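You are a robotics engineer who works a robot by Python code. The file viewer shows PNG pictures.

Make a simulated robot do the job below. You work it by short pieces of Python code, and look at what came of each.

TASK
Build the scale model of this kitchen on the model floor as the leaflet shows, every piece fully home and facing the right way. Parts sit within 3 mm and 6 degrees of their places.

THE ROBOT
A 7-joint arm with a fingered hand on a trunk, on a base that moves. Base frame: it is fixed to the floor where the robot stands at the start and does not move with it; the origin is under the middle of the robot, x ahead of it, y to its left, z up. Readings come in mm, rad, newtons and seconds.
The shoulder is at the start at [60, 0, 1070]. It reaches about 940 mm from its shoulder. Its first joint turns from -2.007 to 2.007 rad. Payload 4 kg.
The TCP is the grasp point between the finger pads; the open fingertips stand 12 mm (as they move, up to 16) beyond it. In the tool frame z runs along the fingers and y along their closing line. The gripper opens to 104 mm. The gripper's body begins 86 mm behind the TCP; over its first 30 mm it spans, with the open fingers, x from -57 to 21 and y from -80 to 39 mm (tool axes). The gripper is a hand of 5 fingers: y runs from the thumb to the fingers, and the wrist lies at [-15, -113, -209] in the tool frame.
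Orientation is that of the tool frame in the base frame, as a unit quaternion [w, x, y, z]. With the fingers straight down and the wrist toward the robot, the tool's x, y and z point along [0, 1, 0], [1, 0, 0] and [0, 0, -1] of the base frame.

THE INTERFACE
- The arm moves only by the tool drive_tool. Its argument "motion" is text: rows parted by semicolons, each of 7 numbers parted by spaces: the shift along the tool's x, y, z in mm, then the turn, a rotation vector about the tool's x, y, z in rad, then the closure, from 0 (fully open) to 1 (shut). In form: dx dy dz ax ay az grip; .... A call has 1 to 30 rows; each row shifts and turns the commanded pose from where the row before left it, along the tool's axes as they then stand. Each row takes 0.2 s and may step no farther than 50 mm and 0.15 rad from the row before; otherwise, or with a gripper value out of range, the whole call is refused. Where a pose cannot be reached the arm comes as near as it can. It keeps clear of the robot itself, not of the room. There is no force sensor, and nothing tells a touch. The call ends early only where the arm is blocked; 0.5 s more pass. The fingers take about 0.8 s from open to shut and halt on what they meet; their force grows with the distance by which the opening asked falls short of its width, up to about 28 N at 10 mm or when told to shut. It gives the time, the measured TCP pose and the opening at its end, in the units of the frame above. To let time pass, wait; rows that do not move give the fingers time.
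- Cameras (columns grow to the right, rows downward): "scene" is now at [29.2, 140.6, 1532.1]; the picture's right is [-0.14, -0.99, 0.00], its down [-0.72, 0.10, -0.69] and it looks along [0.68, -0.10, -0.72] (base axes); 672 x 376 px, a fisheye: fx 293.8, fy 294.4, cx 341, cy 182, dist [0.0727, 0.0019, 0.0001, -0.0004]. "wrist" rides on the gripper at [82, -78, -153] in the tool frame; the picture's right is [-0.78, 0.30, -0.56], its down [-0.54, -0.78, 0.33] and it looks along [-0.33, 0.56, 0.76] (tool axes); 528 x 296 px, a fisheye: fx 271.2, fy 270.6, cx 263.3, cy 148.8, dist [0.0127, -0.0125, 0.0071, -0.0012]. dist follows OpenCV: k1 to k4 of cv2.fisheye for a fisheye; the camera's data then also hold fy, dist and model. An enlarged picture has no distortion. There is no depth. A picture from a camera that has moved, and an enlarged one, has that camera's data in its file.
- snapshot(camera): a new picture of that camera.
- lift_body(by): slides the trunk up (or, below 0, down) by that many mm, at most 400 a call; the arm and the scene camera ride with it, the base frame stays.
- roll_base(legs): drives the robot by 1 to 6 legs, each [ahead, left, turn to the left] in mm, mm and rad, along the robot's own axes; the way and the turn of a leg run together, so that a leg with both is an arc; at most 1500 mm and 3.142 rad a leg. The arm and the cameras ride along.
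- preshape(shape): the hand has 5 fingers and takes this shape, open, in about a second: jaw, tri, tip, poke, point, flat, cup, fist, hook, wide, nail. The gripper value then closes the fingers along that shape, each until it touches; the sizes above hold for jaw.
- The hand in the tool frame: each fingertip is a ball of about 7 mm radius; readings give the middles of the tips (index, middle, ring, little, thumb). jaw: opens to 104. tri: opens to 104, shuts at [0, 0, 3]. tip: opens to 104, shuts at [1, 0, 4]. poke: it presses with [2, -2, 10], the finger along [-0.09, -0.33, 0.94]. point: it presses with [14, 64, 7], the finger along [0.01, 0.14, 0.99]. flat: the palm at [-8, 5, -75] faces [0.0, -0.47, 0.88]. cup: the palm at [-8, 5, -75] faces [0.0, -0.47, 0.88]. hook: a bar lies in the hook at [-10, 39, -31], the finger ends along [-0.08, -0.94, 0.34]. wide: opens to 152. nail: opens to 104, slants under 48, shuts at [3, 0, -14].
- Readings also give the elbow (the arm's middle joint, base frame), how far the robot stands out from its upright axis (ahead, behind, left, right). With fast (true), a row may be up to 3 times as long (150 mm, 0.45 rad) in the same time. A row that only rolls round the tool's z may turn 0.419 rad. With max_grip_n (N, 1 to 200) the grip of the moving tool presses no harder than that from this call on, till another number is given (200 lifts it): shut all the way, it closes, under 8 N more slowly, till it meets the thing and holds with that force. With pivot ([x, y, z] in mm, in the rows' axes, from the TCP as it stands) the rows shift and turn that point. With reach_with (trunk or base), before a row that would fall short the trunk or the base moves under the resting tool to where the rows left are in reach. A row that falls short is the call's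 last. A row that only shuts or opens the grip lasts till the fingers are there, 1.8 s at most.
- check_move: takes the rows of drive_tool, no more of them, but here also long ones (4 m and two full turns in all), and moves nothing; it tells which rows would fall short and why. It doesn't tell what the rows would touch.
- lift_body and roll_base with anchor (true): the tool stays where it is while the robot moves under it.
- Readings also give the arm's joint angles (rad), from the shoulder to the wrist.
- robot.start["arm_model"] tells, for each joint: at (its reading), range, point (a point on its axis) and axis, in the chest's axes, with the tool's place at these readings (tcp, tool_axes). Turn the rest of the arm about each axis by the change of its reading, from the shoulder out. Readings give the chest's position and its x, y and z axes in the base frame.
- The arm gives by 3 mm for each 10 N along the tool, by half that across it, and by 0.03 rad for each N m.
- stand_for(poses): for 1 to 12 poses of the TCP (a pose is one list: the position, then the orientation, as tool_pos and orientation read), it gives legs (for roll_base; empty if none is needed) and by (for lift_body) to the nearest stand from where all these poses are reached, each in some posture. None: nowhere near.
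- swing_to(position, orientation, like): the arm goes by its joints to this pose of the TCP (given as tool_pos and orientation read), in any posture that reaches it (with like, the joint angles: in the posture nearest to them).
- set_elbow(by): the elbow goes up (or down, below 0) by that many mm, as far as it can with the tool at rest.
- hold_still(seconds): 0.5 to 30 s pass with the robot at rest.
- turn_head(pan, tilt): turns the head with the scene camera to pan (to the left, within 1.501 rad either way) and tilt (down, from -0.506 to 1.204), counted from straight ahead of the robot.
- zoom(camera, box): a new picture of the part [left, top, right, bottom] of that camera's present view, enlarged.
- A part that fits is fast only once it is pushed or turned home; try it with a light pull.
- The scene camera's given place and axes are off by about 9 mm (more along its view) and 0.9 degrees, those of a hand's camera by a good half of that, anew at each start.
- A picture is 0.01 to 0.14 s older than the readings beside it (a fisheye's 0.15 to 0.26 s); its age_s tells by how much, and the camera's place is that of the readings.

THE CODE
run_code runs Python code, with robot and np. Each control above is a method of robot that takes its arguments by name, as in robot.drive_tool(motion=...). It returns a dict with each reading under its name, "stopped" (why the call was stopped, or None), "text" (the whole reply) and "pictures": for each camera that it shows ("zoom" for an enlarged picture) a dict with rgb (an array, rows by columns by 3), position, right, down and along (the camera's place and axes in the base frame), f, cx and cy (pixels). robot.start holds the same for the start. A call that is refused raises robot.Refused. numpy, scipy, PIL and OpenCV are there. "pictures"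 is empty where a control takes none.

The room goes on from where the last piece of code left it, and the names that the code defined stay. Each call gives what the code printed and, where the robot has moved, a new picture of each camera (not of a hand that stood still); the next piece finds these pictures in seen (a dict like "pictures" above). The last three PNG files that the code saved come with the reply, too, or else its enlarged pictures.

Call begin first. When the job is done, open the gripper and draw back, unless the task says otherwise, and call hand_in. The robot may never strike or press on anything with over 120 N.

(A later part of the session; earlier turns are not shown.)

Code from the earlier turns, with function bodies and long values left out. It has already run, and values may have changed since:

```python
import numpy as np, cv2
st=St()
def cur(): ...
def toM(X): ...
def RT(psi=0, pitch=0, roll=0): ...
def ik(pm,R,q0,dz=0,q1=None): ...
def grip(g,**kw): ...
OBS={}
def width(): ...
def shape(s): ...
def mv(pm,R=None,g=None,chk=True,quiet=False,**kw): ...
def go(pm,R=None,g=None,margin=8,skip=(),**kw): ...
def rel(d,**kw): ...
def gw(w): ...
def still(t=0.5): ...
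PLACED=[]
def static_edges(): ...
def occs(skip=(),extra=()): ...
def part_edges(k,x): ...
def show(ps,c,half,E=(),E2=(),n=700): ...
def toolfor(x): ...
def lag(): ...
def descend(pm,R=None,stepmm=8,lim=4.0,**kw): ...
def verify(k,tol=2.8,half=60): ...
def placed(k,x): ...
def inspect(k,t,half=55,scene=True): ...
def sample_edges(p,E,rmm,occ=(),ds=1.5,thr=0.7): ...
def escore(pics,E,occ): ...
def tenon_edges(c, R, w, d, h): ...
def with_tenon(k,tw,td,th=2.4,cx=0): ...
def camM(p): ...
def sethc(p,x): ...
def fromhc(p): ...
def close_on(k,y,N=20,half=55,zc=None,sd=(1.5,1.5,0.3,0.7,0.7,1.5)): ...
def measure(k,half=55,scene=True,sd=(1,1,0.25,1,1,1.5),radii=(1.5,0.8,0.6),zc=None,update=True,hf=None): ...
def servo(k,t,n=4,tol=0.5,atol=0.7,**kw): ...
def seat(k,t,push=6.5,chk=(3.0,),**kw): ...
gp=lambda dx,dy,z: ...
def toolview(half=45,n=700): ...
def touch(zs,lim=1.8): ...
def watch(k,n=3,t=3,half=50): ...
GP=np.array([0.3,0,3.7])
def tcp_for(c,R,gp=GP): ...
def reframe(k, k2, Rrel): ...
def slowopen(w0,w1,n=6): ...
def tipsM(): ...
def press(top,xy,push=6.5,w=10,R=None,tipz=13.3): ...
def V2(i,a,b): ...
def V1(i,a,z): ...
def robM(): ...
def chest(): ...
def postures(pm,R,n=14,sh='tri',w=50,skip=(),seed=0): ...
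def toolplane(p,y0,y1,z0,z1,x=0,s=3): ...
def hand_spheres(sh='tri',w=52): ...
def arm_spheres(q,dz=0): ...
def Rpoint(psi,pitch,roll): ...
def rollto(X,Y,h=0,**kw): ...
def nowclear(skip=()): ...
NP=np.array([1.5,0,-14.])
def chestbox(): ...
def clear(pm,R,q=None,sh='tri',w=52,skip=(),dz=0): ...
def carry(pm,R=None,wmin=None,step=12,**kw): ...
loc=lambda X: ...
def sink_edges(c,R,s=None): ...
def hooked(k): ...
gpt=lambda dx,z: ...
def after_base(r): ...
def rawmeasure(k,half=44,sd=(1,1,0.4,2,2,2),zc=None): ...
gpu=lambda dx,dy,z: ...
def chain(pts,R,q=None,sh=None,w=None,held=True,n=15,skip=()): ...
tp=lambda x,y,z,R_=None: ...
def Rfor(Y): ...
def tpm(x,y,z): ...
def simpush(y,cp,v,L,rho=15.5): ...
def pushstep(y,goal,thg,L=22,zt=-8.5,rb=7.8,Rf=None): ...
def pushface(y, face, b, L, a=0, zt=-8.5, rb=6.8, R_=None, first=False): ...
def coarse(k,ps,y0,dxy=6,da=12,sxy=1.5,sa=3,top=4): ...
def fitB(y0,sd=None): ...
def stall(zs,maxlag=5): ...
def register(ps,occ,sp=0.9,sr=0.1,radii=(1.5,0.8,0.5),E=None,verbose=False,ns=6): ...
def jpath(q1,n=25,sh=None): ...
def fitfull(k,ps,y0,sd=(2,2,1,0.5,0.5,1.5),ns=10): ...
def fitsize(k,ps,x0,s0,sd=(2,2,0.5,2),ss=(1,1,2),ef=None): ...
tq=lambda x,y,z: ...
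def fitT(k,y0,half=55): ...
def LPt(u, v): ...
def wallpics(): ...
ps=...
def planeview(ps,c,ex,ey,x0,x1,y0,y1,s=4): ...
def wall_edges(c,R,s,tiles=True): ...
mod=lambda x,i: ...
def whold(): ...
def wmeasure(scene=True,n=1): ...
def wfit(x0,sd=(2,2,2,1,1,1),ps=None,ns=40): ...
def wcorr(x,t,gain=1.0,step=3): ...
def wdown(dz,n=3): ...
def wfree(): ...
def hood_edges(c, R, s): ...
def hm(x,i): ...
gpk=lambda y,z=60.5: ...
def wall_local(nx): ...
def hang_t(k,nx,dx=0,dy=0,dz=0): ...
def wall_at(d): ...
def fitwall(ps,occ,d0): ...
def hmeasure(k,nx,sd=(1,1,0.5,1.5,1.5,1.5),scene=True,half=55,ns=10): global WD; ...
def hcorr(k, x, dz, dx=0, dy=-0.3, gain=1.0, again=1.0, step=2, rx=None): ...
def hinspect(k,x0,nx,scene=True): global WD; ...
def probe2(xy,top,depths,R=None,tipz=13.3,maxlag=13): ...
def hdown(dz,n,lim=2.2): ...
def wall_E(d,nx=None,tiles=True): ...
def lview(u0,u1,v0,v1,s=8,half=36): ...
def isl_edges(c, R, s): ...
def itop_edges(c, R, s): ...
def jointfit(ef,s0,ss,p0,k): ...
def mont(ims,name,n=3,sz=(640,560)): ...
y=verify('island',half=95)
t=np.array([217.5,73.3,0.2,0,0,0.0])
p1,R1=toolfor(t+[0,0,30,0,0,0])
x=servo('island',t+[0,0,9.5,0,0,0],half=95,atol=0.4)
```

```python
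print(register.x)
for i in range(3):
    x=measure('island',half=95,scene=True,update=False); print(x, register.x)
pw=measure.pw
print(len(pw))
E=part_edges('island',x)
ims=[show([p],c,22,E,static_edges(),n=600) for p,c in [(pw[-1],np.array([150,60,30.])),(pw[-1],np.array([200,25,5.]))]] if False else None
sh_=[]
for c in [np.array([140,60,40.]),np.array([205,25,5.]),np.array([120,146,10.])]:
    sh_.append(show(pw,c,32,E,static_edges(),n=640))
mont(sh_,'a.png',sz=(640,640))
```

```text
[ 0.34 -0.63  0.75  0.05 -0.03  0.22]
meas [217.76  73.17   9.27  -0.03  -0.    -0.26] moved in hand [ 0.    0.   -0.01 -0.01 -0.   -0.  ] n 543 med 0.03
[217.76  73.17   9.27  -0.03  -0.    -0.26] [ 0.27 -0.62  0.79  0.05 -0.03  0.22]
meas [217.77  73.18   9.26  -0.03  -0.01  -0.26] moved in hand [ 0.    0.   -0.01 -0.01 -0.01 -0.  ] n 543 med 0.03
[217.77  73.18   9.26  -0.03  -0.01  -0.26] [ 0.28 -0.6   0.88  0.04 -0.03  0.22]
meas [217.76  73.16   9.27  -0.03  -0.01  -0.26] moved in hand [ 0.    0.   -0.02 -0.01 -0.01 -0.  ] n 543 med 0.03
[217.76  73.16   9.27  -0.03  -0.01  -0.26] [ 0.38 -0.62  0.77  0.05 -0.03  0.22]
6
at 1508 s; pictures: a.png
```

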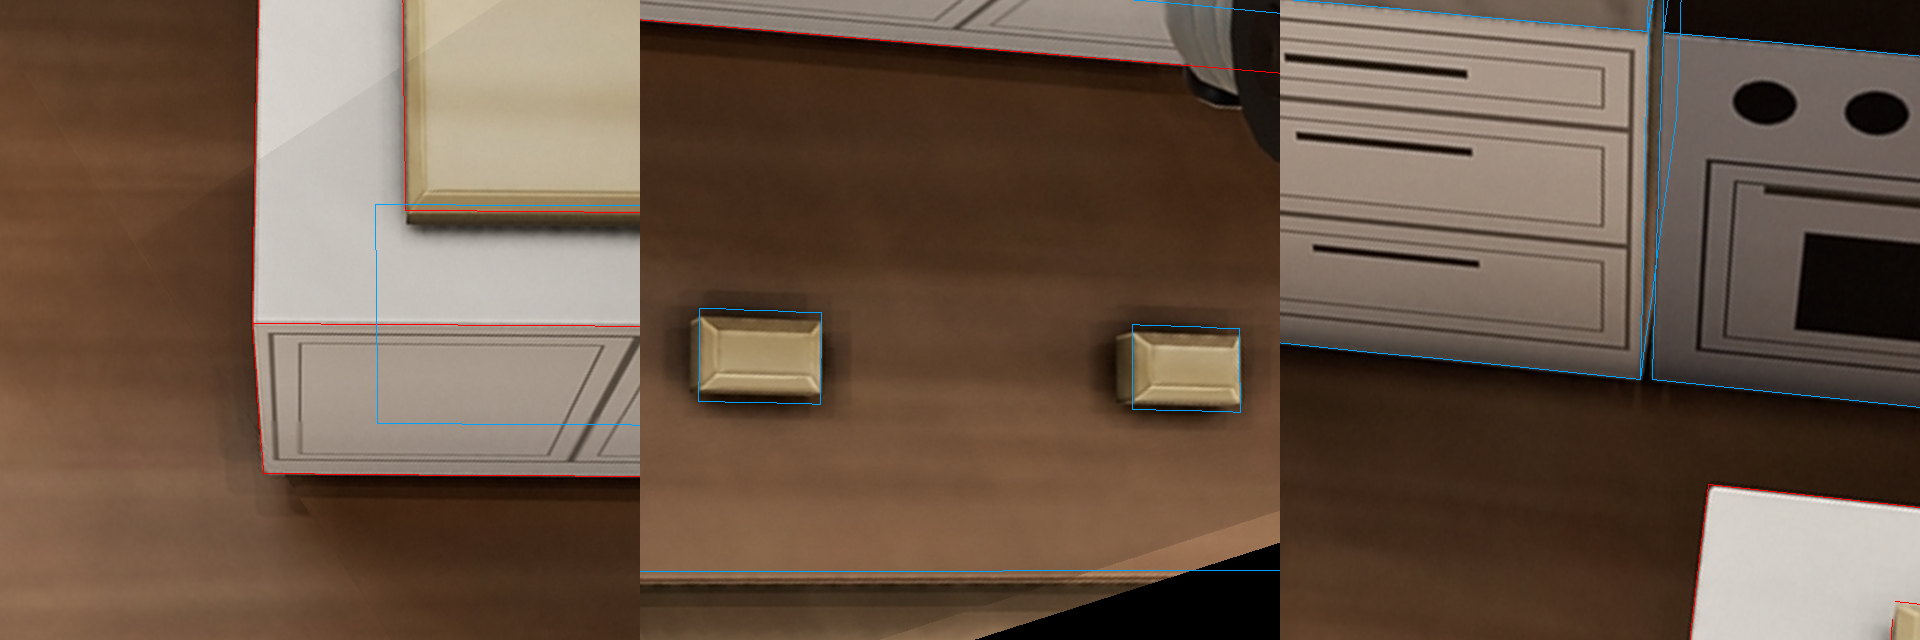

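```python
x=seat('island',t,push=6.5,half=95)
print(x,lag(),width())
```

```text
meas [217.64  73.69   3.41  -0.5   -0.15  -0.03] moved in hand [ 0.16 -0.17  0.02 -0.38 -0.07  0.29] n 537 med 0.03
   entered? [ 0.14  0.39  3.21 -0.5  -0.15 -0.03] lag [ 0.08 -2.54  0.52]
meas [217.72  74.19   0.71  -0.12  -0.06  -0.02] moved in hand [ 0.08 -0.26  0.45  0.35  0.09  0.03] n 534 med 0.03
   pushed: lag [-0.16 -0.71  5.52] now [ 0.22  0.89  0.51 -0.12 -0.06 -0.02] lag [-0.09 -0.84  1.12]
[217.72  74.19   0.71  -0.12  -0.06  -0.02] [-0.09 -0.84  1.12] 34.7
at 1513 s; pictures: scene, wrist, a.png
```

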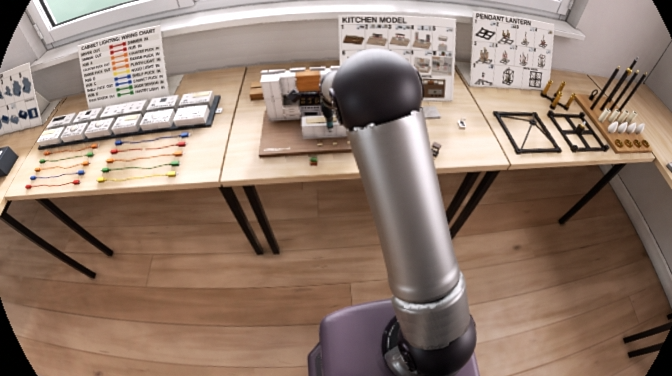

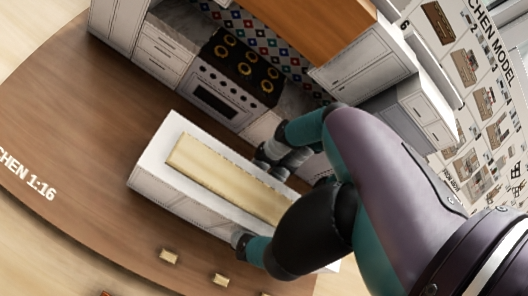

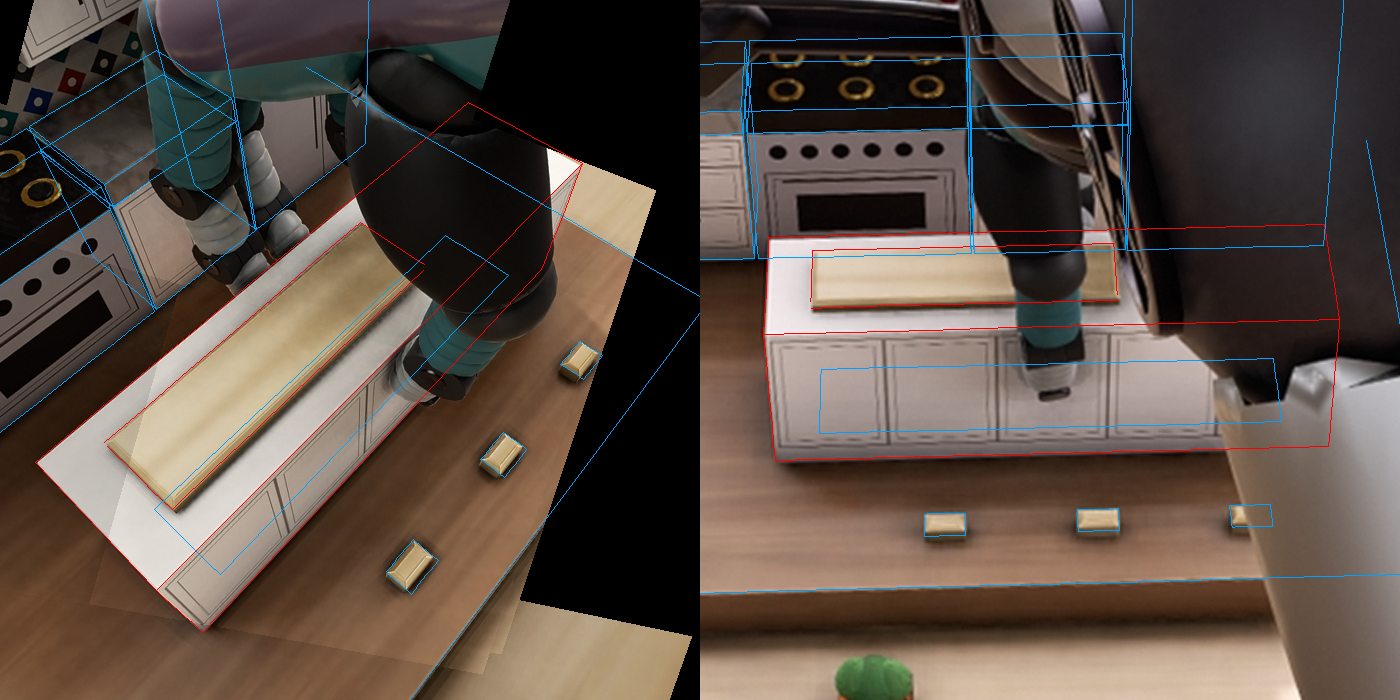

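```python
print(lag())
for i in range(3):
    rel([0,0,1.5],quiet=True,chk=False,step=2); still(); print(lag(),toM(cur()[0]))
x=measure('island',half=95,scene=True,sd=(1,1,1,1,1,1.5),update=False); print(x)
```

```text
[-0.09 -0.84  1.12]
[-0.26 -1.1   0.72] [215.66  75.86  44.83]
[-0.83 -1.68  1.72] [215.1   75.28  47.33]
[-0.68 -1.51  0.22] [215.25  75.45  47.33]
meas [217.68  73.5    3.75   0.29  -0.65   0.14] moved in hand [ 0.44  0.18 -0.26  0.26 -0.54  0.06] n 532 med 0.02
[217.68  73.5    3.75   0.29  -0.65   0.14]
at 1516 s; pictures: scene, wrist, a.png
```

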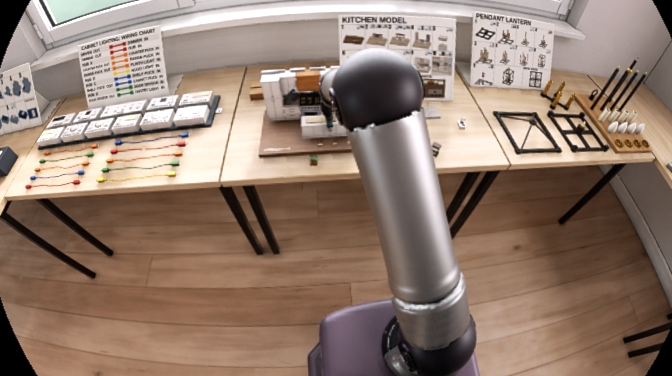

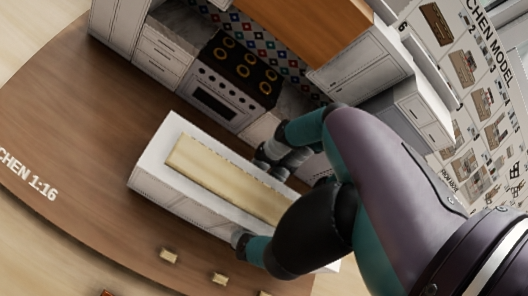

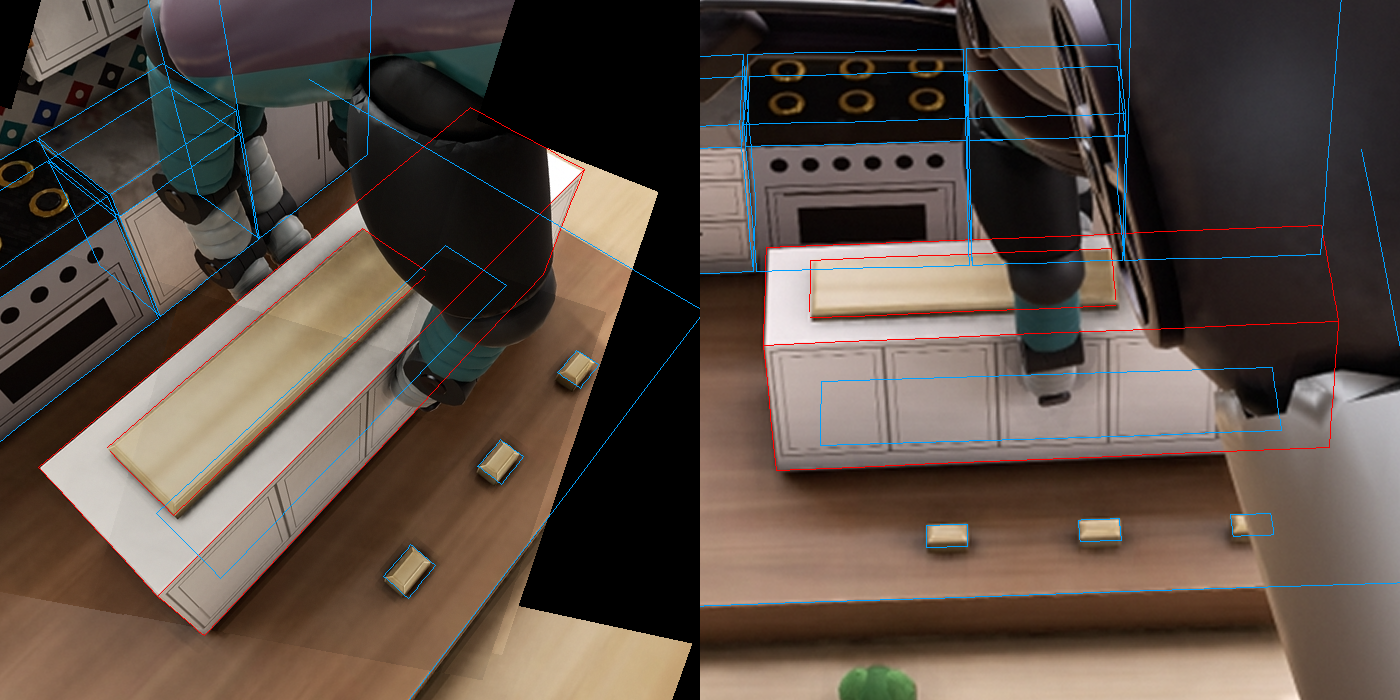

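```python
x=measure('island',half=95,scene=True,sd=(1,1,1,1,1,1.5))
rel([0,0,-4.5],quiet=True,chk=False,step=2); still(); print(lag())
rel([0,0,-1.5],quiet=True,chk=False,step=2); still(); print(lag())
x=measure('island',half=95,scene=True,sd=(1,1,1,1,1,1.5)); print(x)
slowopen(35,56); st_hold=getattr(st,'hold',None); st.hold=None
rel([0,0,35],step=6)
x=inspect('island',t,half=95); print(x)
```

```text
meas [217.53  74.28   3.32  -0.01  -0.58   0.34] moved in hand [ 0.43  0.17 -0.21  0.28 -0.54  0.07] n 529 med 0.02
[ 0.59 -2.57  1.42]
[ 0.62 -2.47  2.72]
meas [217.49  73.32   0.35  -0.16   0.07   0.  ] moved in hand [-0.4  -0.08  0.16 -0.34  0.53 -0.05] n 536 med 0.03
[217.49  73.32   0.35  -0.16   0.07   0.  ]
at [215.3  75.1  76.9] err [-0.7 -1.8  0.8] rot [-0.2 -0.2  0.1] w 55.9 q [-0.37  0.7  -0.26  1.41  0.06  0.41  0.18]
fit island [217.36  73.14   0.98   0.29  -0.02   0.04] n 835 med 0.10 score 3.23
   off [-0.14 -0.16  0.78  0.29 -0.02  0.04]
[217.36  73.14   0.98   0.29  -0.02   0.04]
at 1522 s; pictures: scene, wrist, a.png
```

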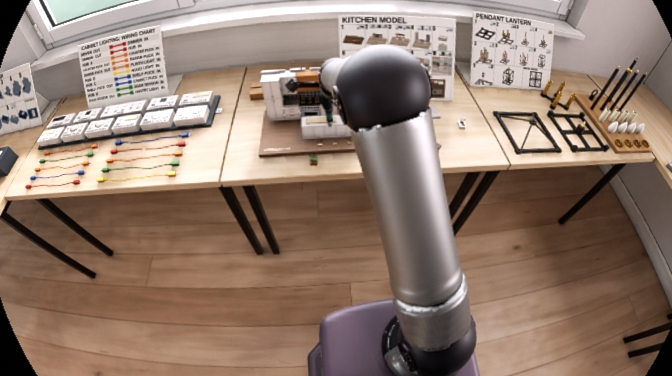

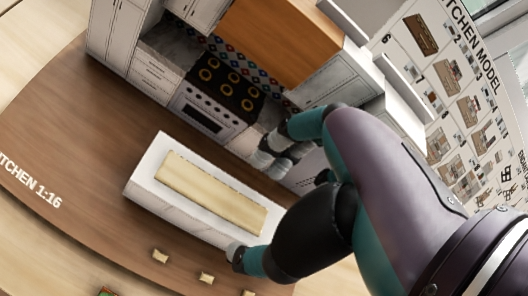

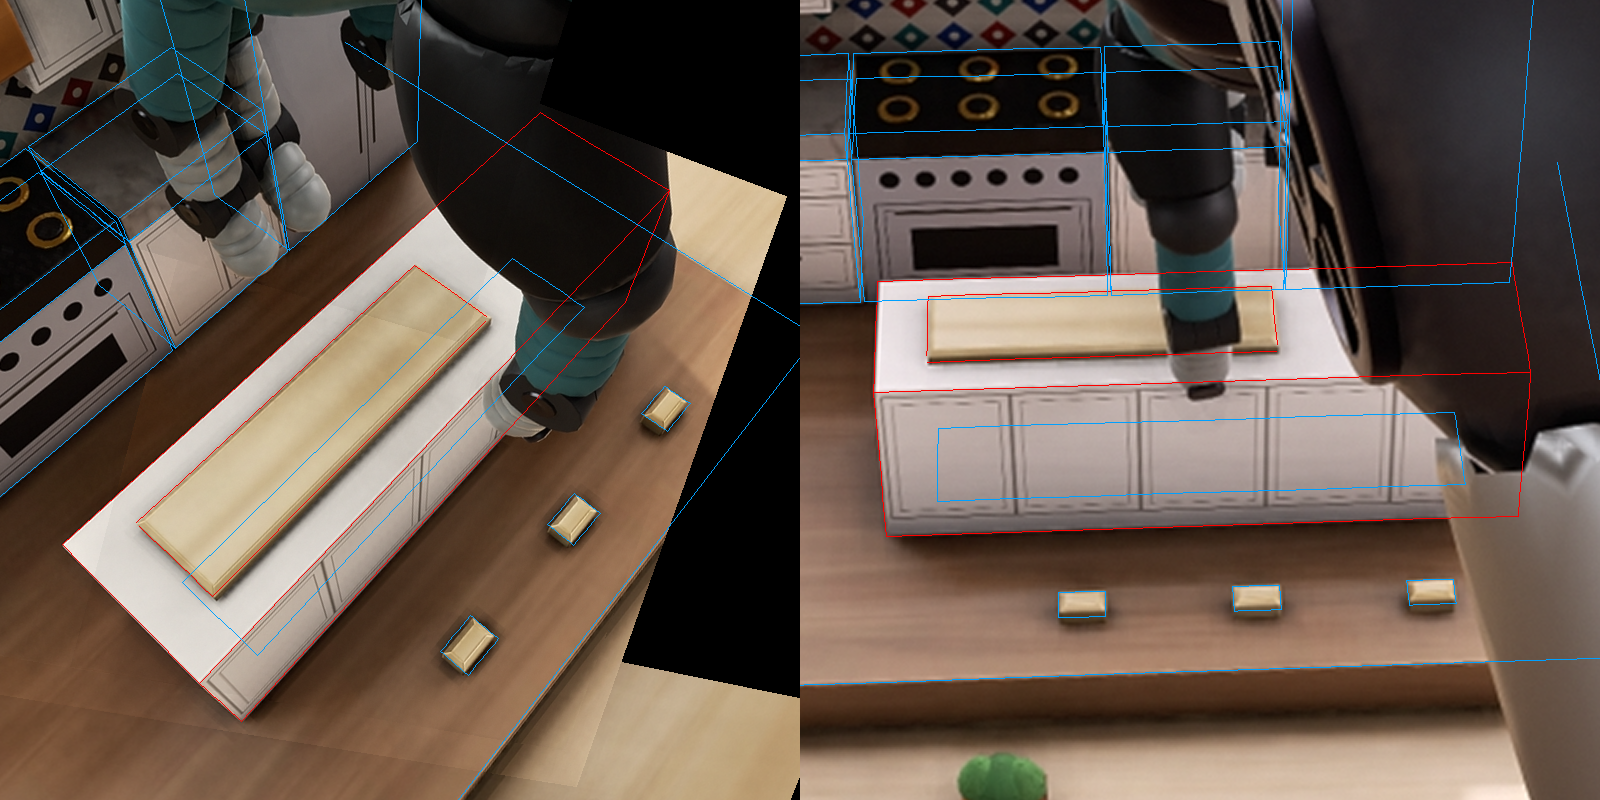

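```python
R0=RT(0,0,0)
mv([219,74.5,90],R0,quiet=True)
grip(gw(1),max_grip_n=10); print(width(), tipsM())
r=probe2((219,75.5),58.5,[-2,0,2,4,6,8,10],R=R0,maxlag=9.5)
print(r)
print(toM(cur()[0]),lag())
```

```text
0.1 [[209.73  75.75  87.5 ]
 [226.93  74.96  87.15]
 [243.56  65.48 148.4 ]
 [254.64  64.58 155.03]
 [218.83  67.95  88.23]]
free lag [ 0.35 -1.74  0.93] (tcp top, lag, tip top) [[61.5, 1.0, 62.5], [59.0, 0.5, 60.0], [57.0, 0.5, 58.0], [55.8, 1.3, 56.8], [55.6, 3.1, 56.6], [55.5, 5.0, 56.5], [55.4, 6.9, 56.4]]
[[61.5  1.  62.5]
 [59.   0.5 60. ]
 [57.   0.5 58. ]
 [55.8  1.3 56.8]
 [55.6  3.1 56.6]
 [55.5  5.  56.5]
 [55.4  6.9 56.4]]
[218.54  72.21  87.13] [-0.46 -3.29  1.33]
at 1534 s; pictures: scene, wrist
```

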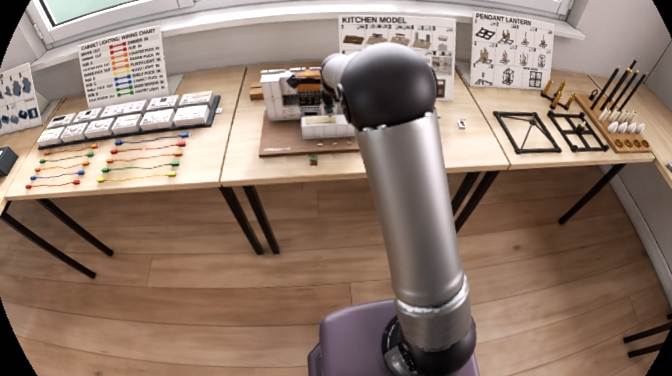

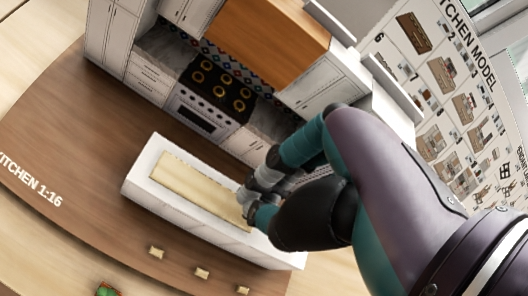

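```python
r=probe2((219,75.5),56,[-1,2,5,8,9.5,10.5],R=R0,maxlag=10)
x=inspect('island',t,half=95); print(x)
grip(gw(60),max_grip_n=22)
pg=tcp_for(np.array([217.5,74.8,52-10]),R0)
descend(pg,R0,lim=4.5)
x=close_on('island',t,N=15,half=95); print(x,lag())
for i in range(3):
    rel([0,0,1.5],quiet=True,chk=False,step=2); still(); print(lag(),toM(cur()[0]))
x=measure('island',half=95,scene=True,sd=(1,1,1,1,1,1.5),update=False); print(x)
```

```text
free lag [-1.25 -1.94 -0.07] (tcp top, lag, tip top) [[60.0, 3.0, 61.0], [55.9, 1.9, 56.9], [55.7, 4.7, 56.7], [56.0, 8.0, 56.9], [56.0, 9.5, 56.9], [56.0, 10.5, 56.9]]
fit island [217.31  73.76   0.26   0.27   0.08   0.07] n 867 med 0.11 score 3.16
   off [-0.19  0.46  0.06  0.27  0.08  0.07]
[217.31  73.76   0.26   0.27   0.08   0.07]
down at [217.53  73.92  46.33] lag [-0.27 -0.88  0.63]
w 38.5 [[9.3, 28.5, 3.8], [-9.4, 28.0, 3.1], [-24.8, -6.7, -64.7], [-36.2, -7.4, -69.5], [-0.3, -24.3, 2.5]]
fit island [217.3   74.45   0.4   -0.13   0.15  -0.05] n 185 med 0.05 score 3.17
[217.3   74.45   0.4   -0.13   0.15  -0.05] [ 0.32 -2.99  0.53]
[ 0.76 -2.08  0.63] [218.56  72.72  47.83]
[ 0.47 -2.83 -0.37] [218.27  71.97  48.33]
[ 0.21 -1.42 -0.57] [218.01  73.38  49.63]
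meas [217.72  73.72   5.27  -0.09   0.42   0.  ] moved in hand [ 0.01 -0.11 -0.17 -0.02  0.17  0.06] n 550 med 0.03
[217.72  73.72   5.27  -0.09   0.42   0.  ]
at 1551 s; pictures: scene, wrist, a.png
```

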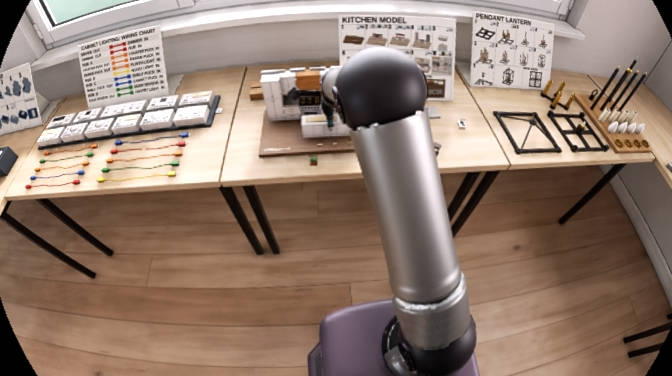

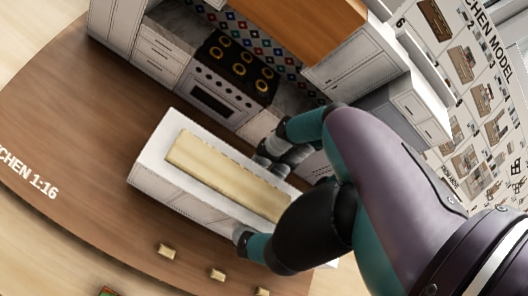

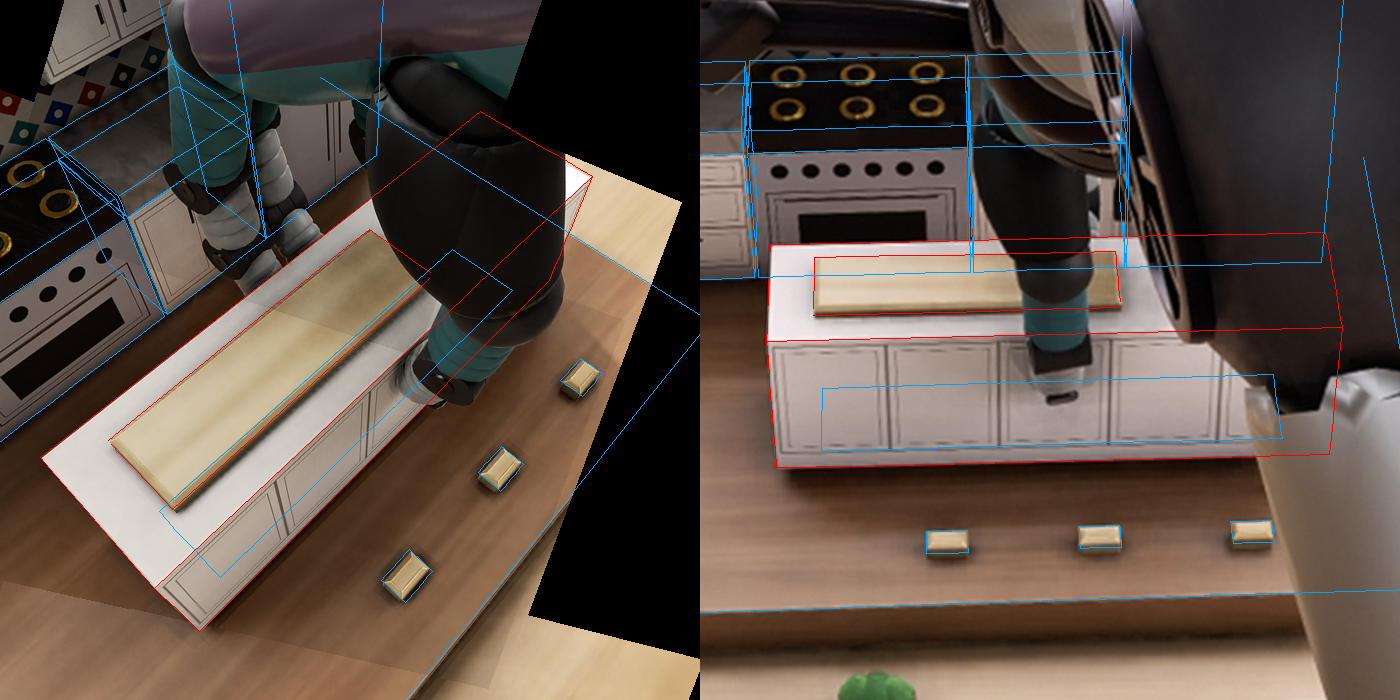

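```python
x=measure('island',half=95,scene=True,sd=(1,1,1,1,1,1.5))
x=seat('island',t,push=5,half=95); print(x)
slowopen(38,58); st.hold=None
rel([0,0,35],step=6)
x=inspect('island',t,half=95); print(x)
```

```text
meas [217.71  73.77   5.26  -0.12   0.42   0.02] moved in hand [ 0.02 -0.11 -0.17 -0.02  0.17  0.05] n 548 med 0.03
meas [217.82  74.13   3.31  -0.05  -0.33   0.04] moved in hand [ 0.52 -0.04 -0.04 -0.1  -0.72 -0.03] n 550 med 0.03
   entered? [ 0.32  0.83  3.11 -0.05 -0.33  0.04] lag [-0.9  -0.92  1.03]
meas [217.87  73.96   0.29  -0.16   0.09  -0.  ] moved in hand [ 0.08 -0.58  0.53 -0.02  0.25  0.07] n 565 med 0.03
   pushed: lag [ 0.04 -1.68  4.23] now [ 0.37  0.66  0.09 -0.16  0.09 -0.  ] lag [-0.01 -1.87  1.13]
[217.87  73.96   0.29  -0.16   0.09  -0.  ]
at [218.2  73.6  78.6] err [ 0.4 -1.2 -0.4] rot [-0.1 -0.1  0.1] w 57.8 q [-0.36  0.69 -0.25  1.42  0.06  0.42  0.18]
fit island [217.83  73.94   0.85   0.25   0.11   0.08] n 876 med 0.09 score 3.23
   off [0.33 0.64 0.65 0.25 0.11 0.08]
[217.83  73.94   0.85   0.25   0.11   0.08]
at 1560 s; pictures: scene, wrist, a.png
```

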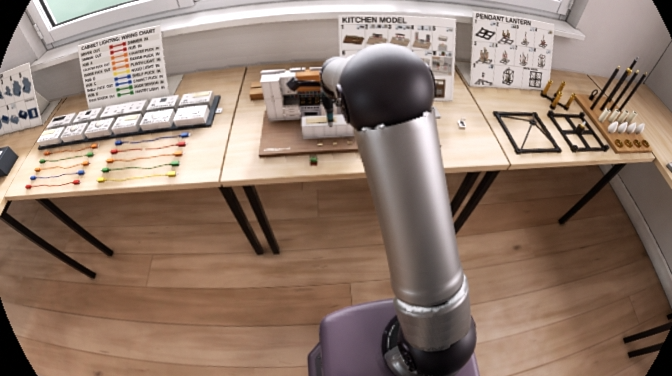

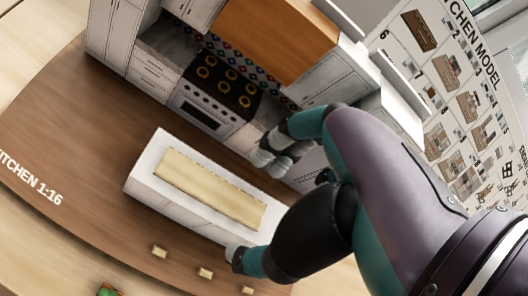

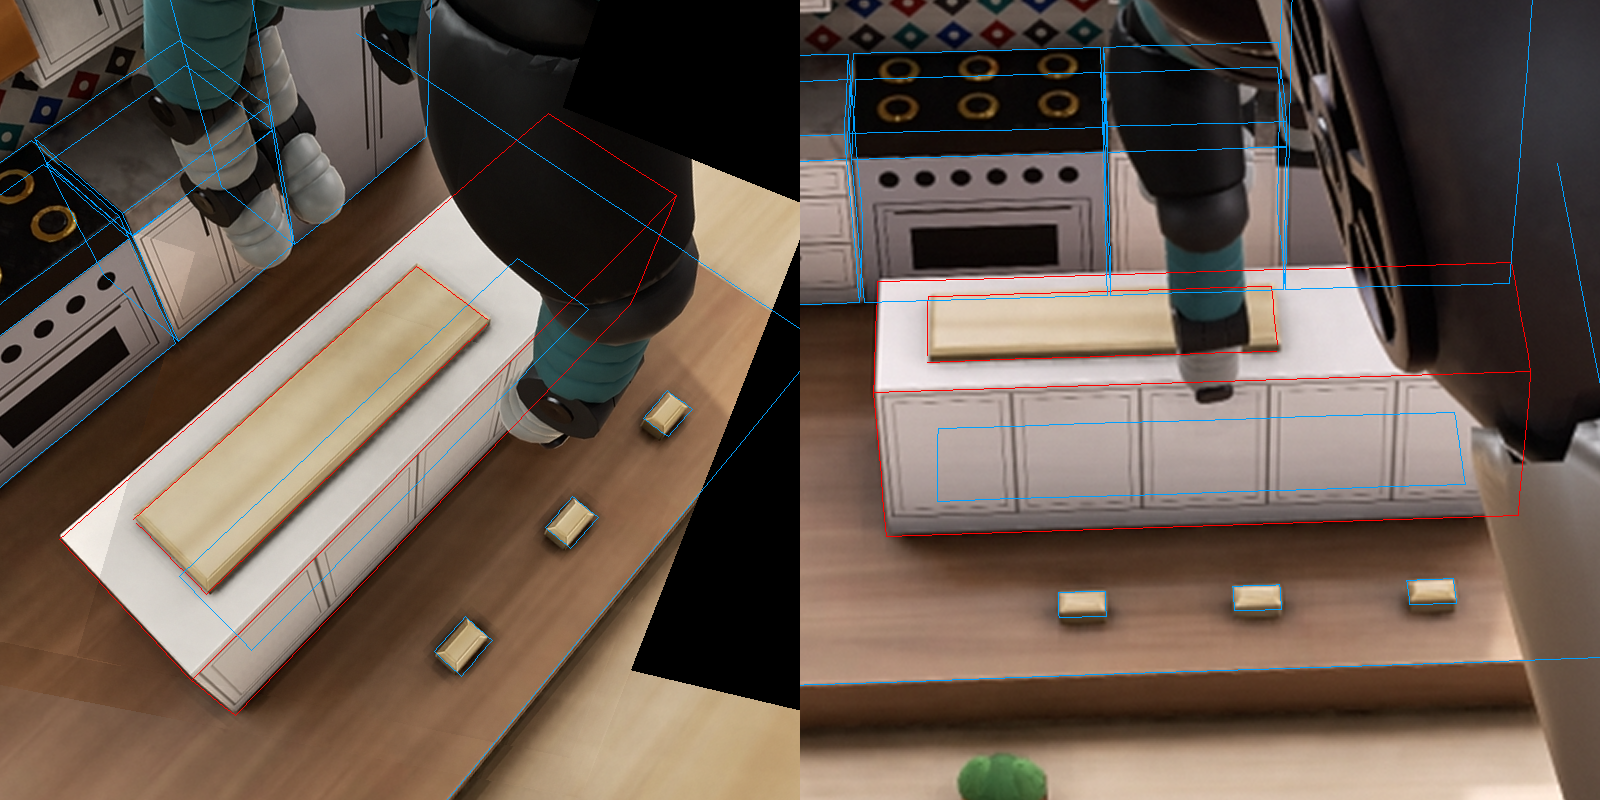

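```python
placed('island',np.array([217.6,73.6,0.2,0,0,0])); OBS.pop('itenon',None)
print(PLACED,NP,GP)
go([230,60,140],R0)
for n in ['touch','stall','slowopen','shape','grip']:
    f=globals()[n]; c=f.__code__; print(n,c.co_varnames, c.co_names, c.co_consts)
Ra=RT(-86.1,0,0); Rb=RT(90,0,0)
pk=np.array([525.5,171.7,-15.])
pts=[[480,100,120],pk+[0,0,100],pk,[480,105,-8],[480,105,-8],[480,105,-8],[440,63,70],[212.6,63.4,70],[212.6,63.4,55]]
Rs=[R0,Ra,Ra,Ra,R0,Rb,Rb,Rb,Rb]
chain(pts,Rs,sh='nail',w=22,held=False,skip=('itop','table'))
```

```text
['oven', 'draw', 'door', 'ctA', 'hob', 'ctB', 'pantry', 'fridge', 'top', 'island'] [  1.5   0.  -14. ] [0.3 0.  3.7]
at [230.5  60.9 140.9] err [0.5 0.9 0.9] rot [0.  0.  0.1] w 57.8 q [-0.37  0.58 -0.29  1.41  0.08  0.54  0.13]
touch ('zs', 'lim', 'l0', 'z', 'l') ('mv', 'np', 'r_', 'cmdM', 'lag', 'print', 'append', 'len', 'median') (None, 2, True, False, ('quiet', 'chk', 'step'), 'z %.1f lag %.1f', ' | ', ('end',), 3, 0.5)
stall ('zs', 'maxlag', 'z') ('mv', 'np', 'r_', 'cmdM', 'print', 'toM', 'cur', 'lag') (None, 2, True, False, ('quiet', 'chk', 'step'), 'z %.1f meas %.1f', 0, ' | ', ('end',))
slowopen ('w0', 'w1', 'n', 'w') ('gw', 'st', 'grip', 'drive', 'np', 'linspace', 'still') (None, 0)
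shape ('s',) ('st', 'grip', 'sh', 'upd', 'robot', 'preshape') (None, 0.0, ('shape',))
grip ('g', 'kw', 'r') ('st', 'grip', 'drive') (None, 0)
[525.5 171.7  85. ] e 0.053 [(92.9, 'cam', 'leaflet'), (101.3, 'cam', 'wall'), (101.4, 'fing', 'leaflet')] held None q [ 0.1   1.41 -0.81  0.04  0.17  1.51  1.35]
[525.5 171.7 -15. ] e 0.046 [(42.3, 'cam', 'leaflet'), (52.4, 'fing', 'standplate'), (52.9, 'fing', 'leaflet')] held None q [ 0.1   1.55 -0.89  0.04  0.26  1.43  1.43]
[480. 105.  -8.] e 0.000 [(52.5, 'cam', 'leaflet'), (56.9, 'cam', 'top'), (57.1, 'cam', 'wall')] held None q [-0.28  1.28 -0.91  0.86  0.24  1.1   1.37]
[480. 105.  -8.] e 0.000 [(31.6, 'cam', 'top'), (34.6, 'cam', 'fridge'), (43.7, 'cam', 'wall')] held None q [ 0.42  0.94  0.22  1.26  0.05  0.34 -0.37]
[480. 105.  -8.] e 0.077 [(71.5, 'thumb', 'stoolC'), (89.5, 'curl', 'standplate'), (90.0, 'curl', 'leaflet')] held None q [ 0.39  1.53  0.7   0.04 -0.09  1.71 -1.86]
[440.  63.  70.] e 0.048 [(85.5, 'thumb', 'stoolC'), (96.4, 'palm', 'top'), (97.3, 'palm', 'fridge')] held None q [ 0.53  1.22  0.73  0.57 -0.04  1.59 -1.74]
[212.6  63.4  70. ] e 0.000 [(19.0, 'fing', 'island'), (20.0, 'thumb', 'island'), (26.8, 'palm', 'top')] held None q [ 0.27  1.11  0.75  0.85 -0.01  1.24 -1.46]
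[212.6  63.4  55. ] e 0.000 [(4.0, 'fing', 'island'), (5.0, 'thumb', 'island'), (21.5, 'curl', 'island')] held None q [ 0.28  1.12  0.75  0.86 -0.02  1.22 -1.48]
at 1560 s; pictures: scene, wrist
```

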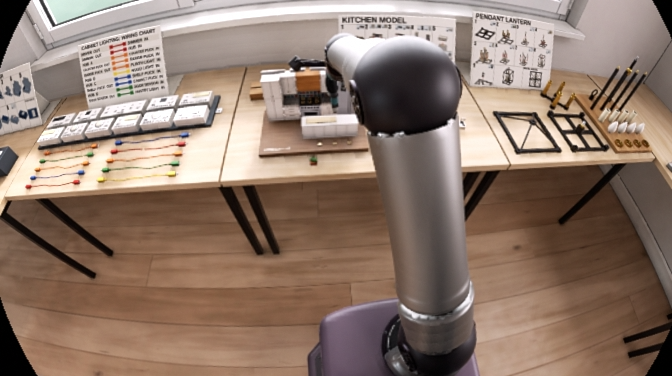

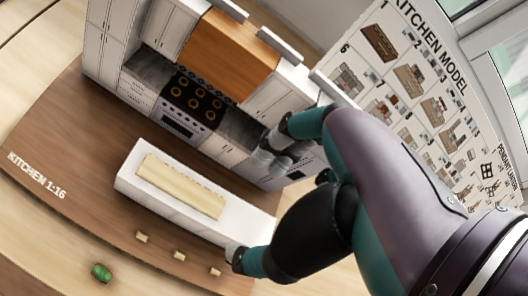

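```python
from scipy.spatial.transform import Rotation as Rot
q0=np.array(st.r['joint angles'])
out=ik(np.array([230,60,140.]),R0,q0); print(out)
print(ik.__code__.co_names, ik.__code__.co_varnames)
print({k:v for k,v in st.r.items() if k not in('pictures','text')})
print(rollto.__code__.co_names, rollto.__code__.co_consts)
```

```text
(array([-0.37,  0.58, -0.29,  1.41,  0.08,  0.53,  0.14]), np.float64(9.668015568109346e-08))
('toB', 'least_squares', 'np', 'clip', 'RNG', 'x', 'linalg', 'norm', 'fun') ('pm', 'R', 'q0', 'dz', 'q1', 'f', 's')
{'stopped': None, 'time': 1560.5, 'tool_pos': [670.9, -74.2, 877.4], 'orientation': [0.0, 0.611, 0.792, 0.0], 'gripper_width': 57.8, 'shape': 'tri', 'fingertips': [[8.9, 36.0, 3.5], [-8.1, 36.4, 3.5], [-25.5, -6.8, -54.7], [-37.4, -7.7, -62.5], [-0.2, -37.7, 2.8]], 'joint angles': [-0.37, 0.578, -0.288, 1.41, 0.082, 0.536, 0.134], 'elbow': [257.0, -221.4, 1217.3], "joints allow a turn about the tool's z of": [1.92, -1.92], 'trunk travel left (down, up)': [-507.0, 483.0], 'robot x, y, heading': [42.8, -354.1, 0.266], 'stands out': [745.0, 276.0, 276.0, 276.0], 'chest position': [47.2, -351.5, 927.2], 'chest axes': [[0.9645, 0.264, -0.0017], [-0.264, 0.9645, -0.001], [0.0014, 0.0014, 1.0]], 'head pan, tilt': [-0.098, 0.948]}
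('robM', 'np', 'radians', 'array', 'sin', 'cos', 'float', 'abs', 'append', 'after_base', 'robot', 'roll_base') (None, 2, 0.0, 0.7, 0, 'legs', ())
at 1560 s; pictures: none, as the robot has not moved
```

```python
def path_dense(pts,Rs,st_=40,sa=0.2):
    out=[(np.array(pts[0],float),Rs[0])]
    for i in range(1,len(pts)):
        a,b=np.array(pts[i-1],float),np.array(pts[i],float)
        rv=Rot.from_matrix(Rs[i-1].T@Rs[i]).as_rotvec()
        n=int(max(1,np.ceil(np.linalg.norm(b-a)/st_),np.ceil(np.linalg.norm(rv)/sa)))
        for s in np.linspace(0,1,n+1)[1:]:
            out.append((a+(b-a)*s,Rs[i-1]@Rot.from_rotvec(rv*s).as_matrix()))
    return out
def trial(d,pts,Rs,q=None):
    q=np.array(st.r['joint angles']) if q is None else q
    Q=[];E=[]
    for p,R in path_dense(pts,Rs):
        q,e=ik(p-np.array(d,float),R,q); Q.append(q);E.append(e)
    Q=np.array(Q)
    return Q,max(E)
print(robM())
pts=[[480,100,120],pk+[0,0,100],pk,[480,105,-8],[480,105,-8],[480,105,-8],[440,63,70],[212.6,63.4,70],[212.6,63.4,55]]
for dX in (0,80):
  for dY in (80,130,180):
    for dz in (0,-80,-160):
        Q,e=trial((dX,dY,dz),pts,Rs)
        print(dX,dY,dz,'e %.3f'%e,'q4 min %.2f'%Q[:,3].min(),'q6 %.2f..%.2f'%(Q[:,5].min(),Q[:,5].max()),'q7 %.2f..%.2f'%(Q[:,6].min(),Q[:,6].max()),'maxstep %.2f'%np.abs(np.diff(Q,axis=0)).max(), 'q2 %.2f'%Q[:,1].max())
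```

```text
[ 342.75 -617.48    0.62]
0 80 0 e 0.000 q4 min 0.80 q6 0.14..1.44 q7 -1.76..1.27 maxstep 0.28 q2 1.33
0 80 -80 e 0.000 q4 min 0.74 q6 0.32..1.55 q7 -1.79..1.30 maxstep 0.28 q2 1.15
0 80 -160 e 0.000 q4 min 0.48 q6 0.52..1.72 q7 -1.82..1.31 maxstep 0.31 q2 1.03
0 130 0 e 0.000 q4 min 1.09 q6 0.05..1.35 q7 -1.68..1.21 maxstep 0.30 q2 1.30
0 130 -80 e 0.000 q4 min 1.05 q6 0.25..1.43 q7 -1.78..1.28 maxstep 0.30 q2 1.05
0 130 -160 e 0.000 q4 min 0.87 q6 0.46..1.65 q7 -1.92..1.32 maxstep 0.35 q2 0.89
0 180 0 e 0.000 q4 min 1.31 q6 -0.04..1.30 q7 -1.61..1.11 maxstep 0.33 q2 1.30
0 180 -80 e 0.000 q4 min 1.28 q6 0.19..1.37 q7 -1.76..1.29 maxstep 0.38 q2 1.00
0 180 -160 e 0.000 q4 min 1.14 q6 0.42..1.64 q7 -2.06..1.40 maxstep 0.43 q2 0.75
80 80 0 e 0.000 q4 min 0.90 q6 0.11..1.31 q7 -1.58..1.46 maxstep 0.29 q2 1.33
80 80 -80 e 0.000 q4 min 0.77 q6 0.29..1.39 q7 -1.65..1.46 maxstep 0.28 q2 1.11
80 80 -160 e 0.000 q4 min 0.53 q6 0.50..1.59 q7 -1.73..1.45 maxstep 0.32 q2 1.00
80 130 0 e 0.000 q4 min 1.18 q6 0.02..1.24 q7 -1.49..1.42 maxstep 0.32 q2 1.32
80 130 -80 e 0.000 q4 min 1.08 q6 0.23..1.30 q7 -1.61..1.48 maxstep 0.32 q2 1.05
80 130 -160 e 0.000 q4 min 0.90 q6 0.44..1.52 q7 -1.83..1.51 maxstep 0.37 q2 0.85
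80 180 0 e 0.000 q4 min 1.41 q6 -0.07..1.20 q7 -1.39..1.36 maxstep 0.39 q2 1.35
80 180 -80 e 0.000 q4 min 1.32 q6 0.17..1.25 q7 -1.52..1.59 maxstep 0.40 q2 1.05
80 180 -160 e 0.000 q4 min 1.16 q6 0.41..1.52 q7 -1.98..1.65 maxstep 0.46 q2 0.68
at 1560 s; pictures: none, as the robot has not moved
```

```python
go([430,-10,270],R0)
after_base(robot.lift_body(by=-120))
print(toM(cur()[0]))
rollto(380,-487,0)
print(robM(), toM(cur()[0]), nowclear())
shape('nail'); grip(gw(24)); print(width(), st.r['fingertips'])
```

```text
at [430.3 -11.9 271.4] err [ 0.3 -1.9  1.4] rot [0.  0.  0.2] w 57.8 q [ 0.09  0.27 -0.2   1.44  0.29  0.82 -0.39]
base [ 342.75 -617.48    0.62] chest [ 340.71 -613.02   71.33] tcp [430.54 -11.21 152.63] w 57.8
[430.54 -11.21 152.63]
base [ 377.88 -484.02    0.73] chest [ 378.74 -485.08   71.03] tcp [467.92 117.42 150.63] w 58.1
[ 377.88 -484.02    0.73] [467.92 117.42 150.63] [(142.3, 'fing', 'top'), (143.1, 'fing', 'wall'), (143.4, 'fing', 'fridge')]
24.0 [[3.0, 19.0, -13.7], [-9.7, -3.6, -47.2], [-25.1, -7.4, -55.5], [-36.7, -8.4, -60.7], [2.8, -20.2, -14.8]]
at 1569 s; pictures: scene, wrist
```

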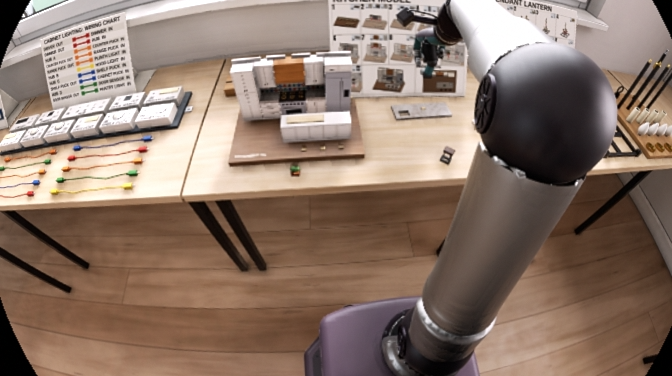

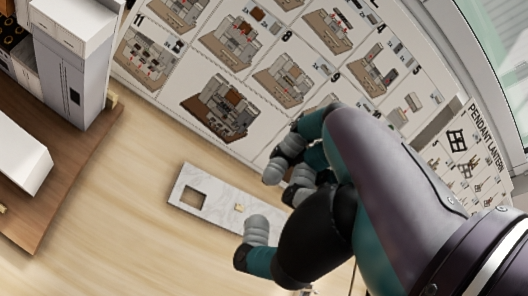

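```python
ps=wallpics(); register(ps,occs(),sp=2.0,sr=0.3,radii=(3,1.5,0.8,0.5),verbose=True)
print(register.x)
chain([[480,110,120],pk+[0,0,100],pk+[0,0,35]],[R0,Ra,Ra],held=False,skip=('itop',))
go([480,110,120],R0,quiet=True); go(pk+[0,0,100],Ra); go(pk+[0,0,35],Ra)
y=verify('itop',half=95,tol=4); print(y); verify.I.save('a.png')
```

```text
Traceback (most recent call last):
  File "code263", line 1, in <module>
    ps=wallpics(); register(ps,occs(),sp=2.0,sr=0.3,radii=(3,1.5,0.8,0.5),verbose=True)
                   ~~~~~~~~^^^^^^^^^^^^^^^^^^^^^^^^^^^^^^^^^^^^^^^^^^^^^^^^^^^^^^^^^^^^
  File "code156", line 4, in register
    E0=static_edges() if E is None else E; C=toM(ps[0]['position']); mod=lambda x:xf(E0,Rot.from_rotvec(np.radians(x[3:])).as_matrix(),x[:3],C)
                                                 ~~~~~^^^^^^^^^^^^
TypeError: list indices must be integers or slices, not str
at 1570 s; pictures: scene, wrist, 3969_zoom.png, 3970_zoom.png, 3971_zoom.png
```

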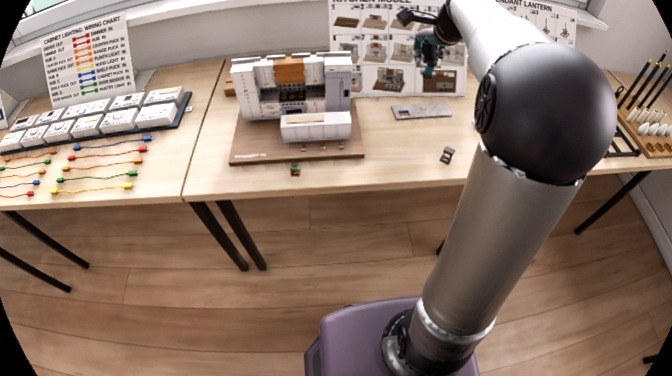

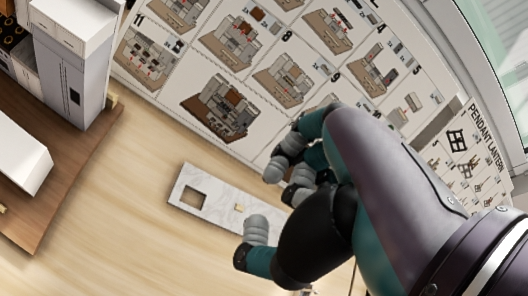

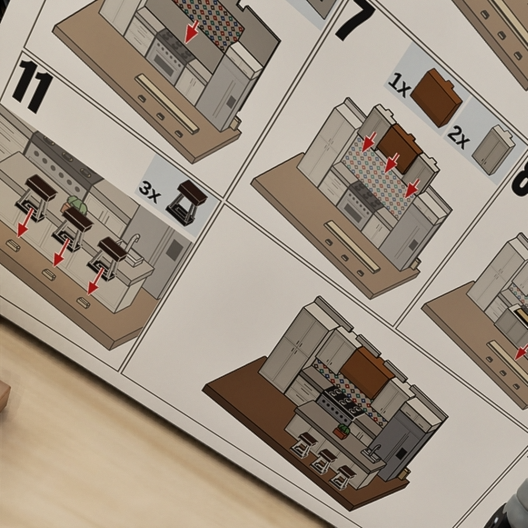

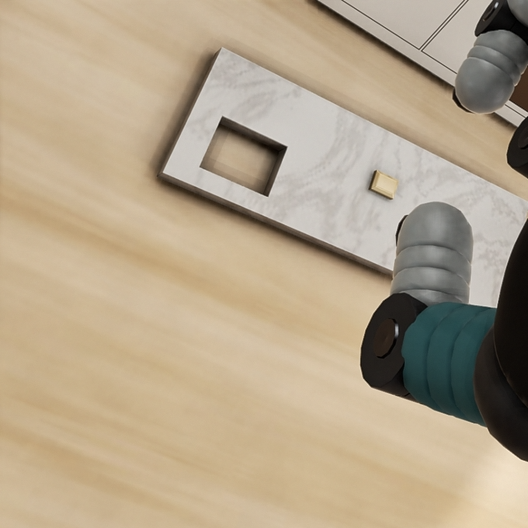

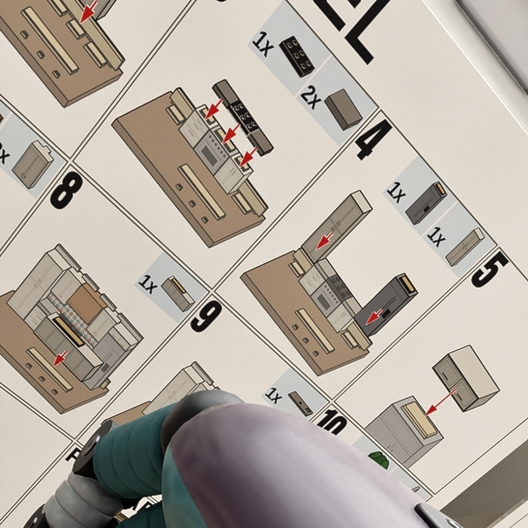

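```python
chain([[480,110,120],pk+[0,0,100],pk+[0,0,35]],[R0,Ra,Ra],held=False,skip=('itop',))
go([480,110,120],R0,quiet=True); go(pk+[0,0,100],Ra); go(pk+[0,0,35],Ra)
y=verify('itop',half=95,tol=5); print(y); verify.I.save('a.png')
```

```text
[525.5 171.7  85. ] e 0.000 [(92.9, 'cam', 'leaflet'), (100.8, 'cam', 'wall'), (101.4, 'fing', 'leaflet')] held None q [-0.3   0.82 -0.79  0.98 -0.07  1.3   1.28]
[525.5 171.7  20. ] e 0.000 [(43.5, 'fing', 'table'), (44.5, 'thumb', 'table'), (60.0, 'cam', 'leaflet')] held None q [-0.32  0.87 -0.78  1.1  -0.06  1.16  1.34]
at [527.  170.6  84.1] err [ 1.5 -1.1 -0.9] rot [-0.1 -0.1  0. ] w 24.1 q [-0.29  0.8  -0.77  0.99 -0.09  1.3   1.29]
at [528.1 171.6  20.9] err [ 2.6 -0.1  0.9] rot [-0.1 -0.1  0.1] w 24.1 q [-0.31  0.85 -0.76  1.11 -0.08  1.15  1.34]
fit itop [521.1  166.84 -16.97   0.     0.     3.95] n 174 med 0.10 score 2.64
[521.1  166.84 -16.97   0.     0.     3.95]
at 1575 s; pictures: scene, wrist, a.png
```

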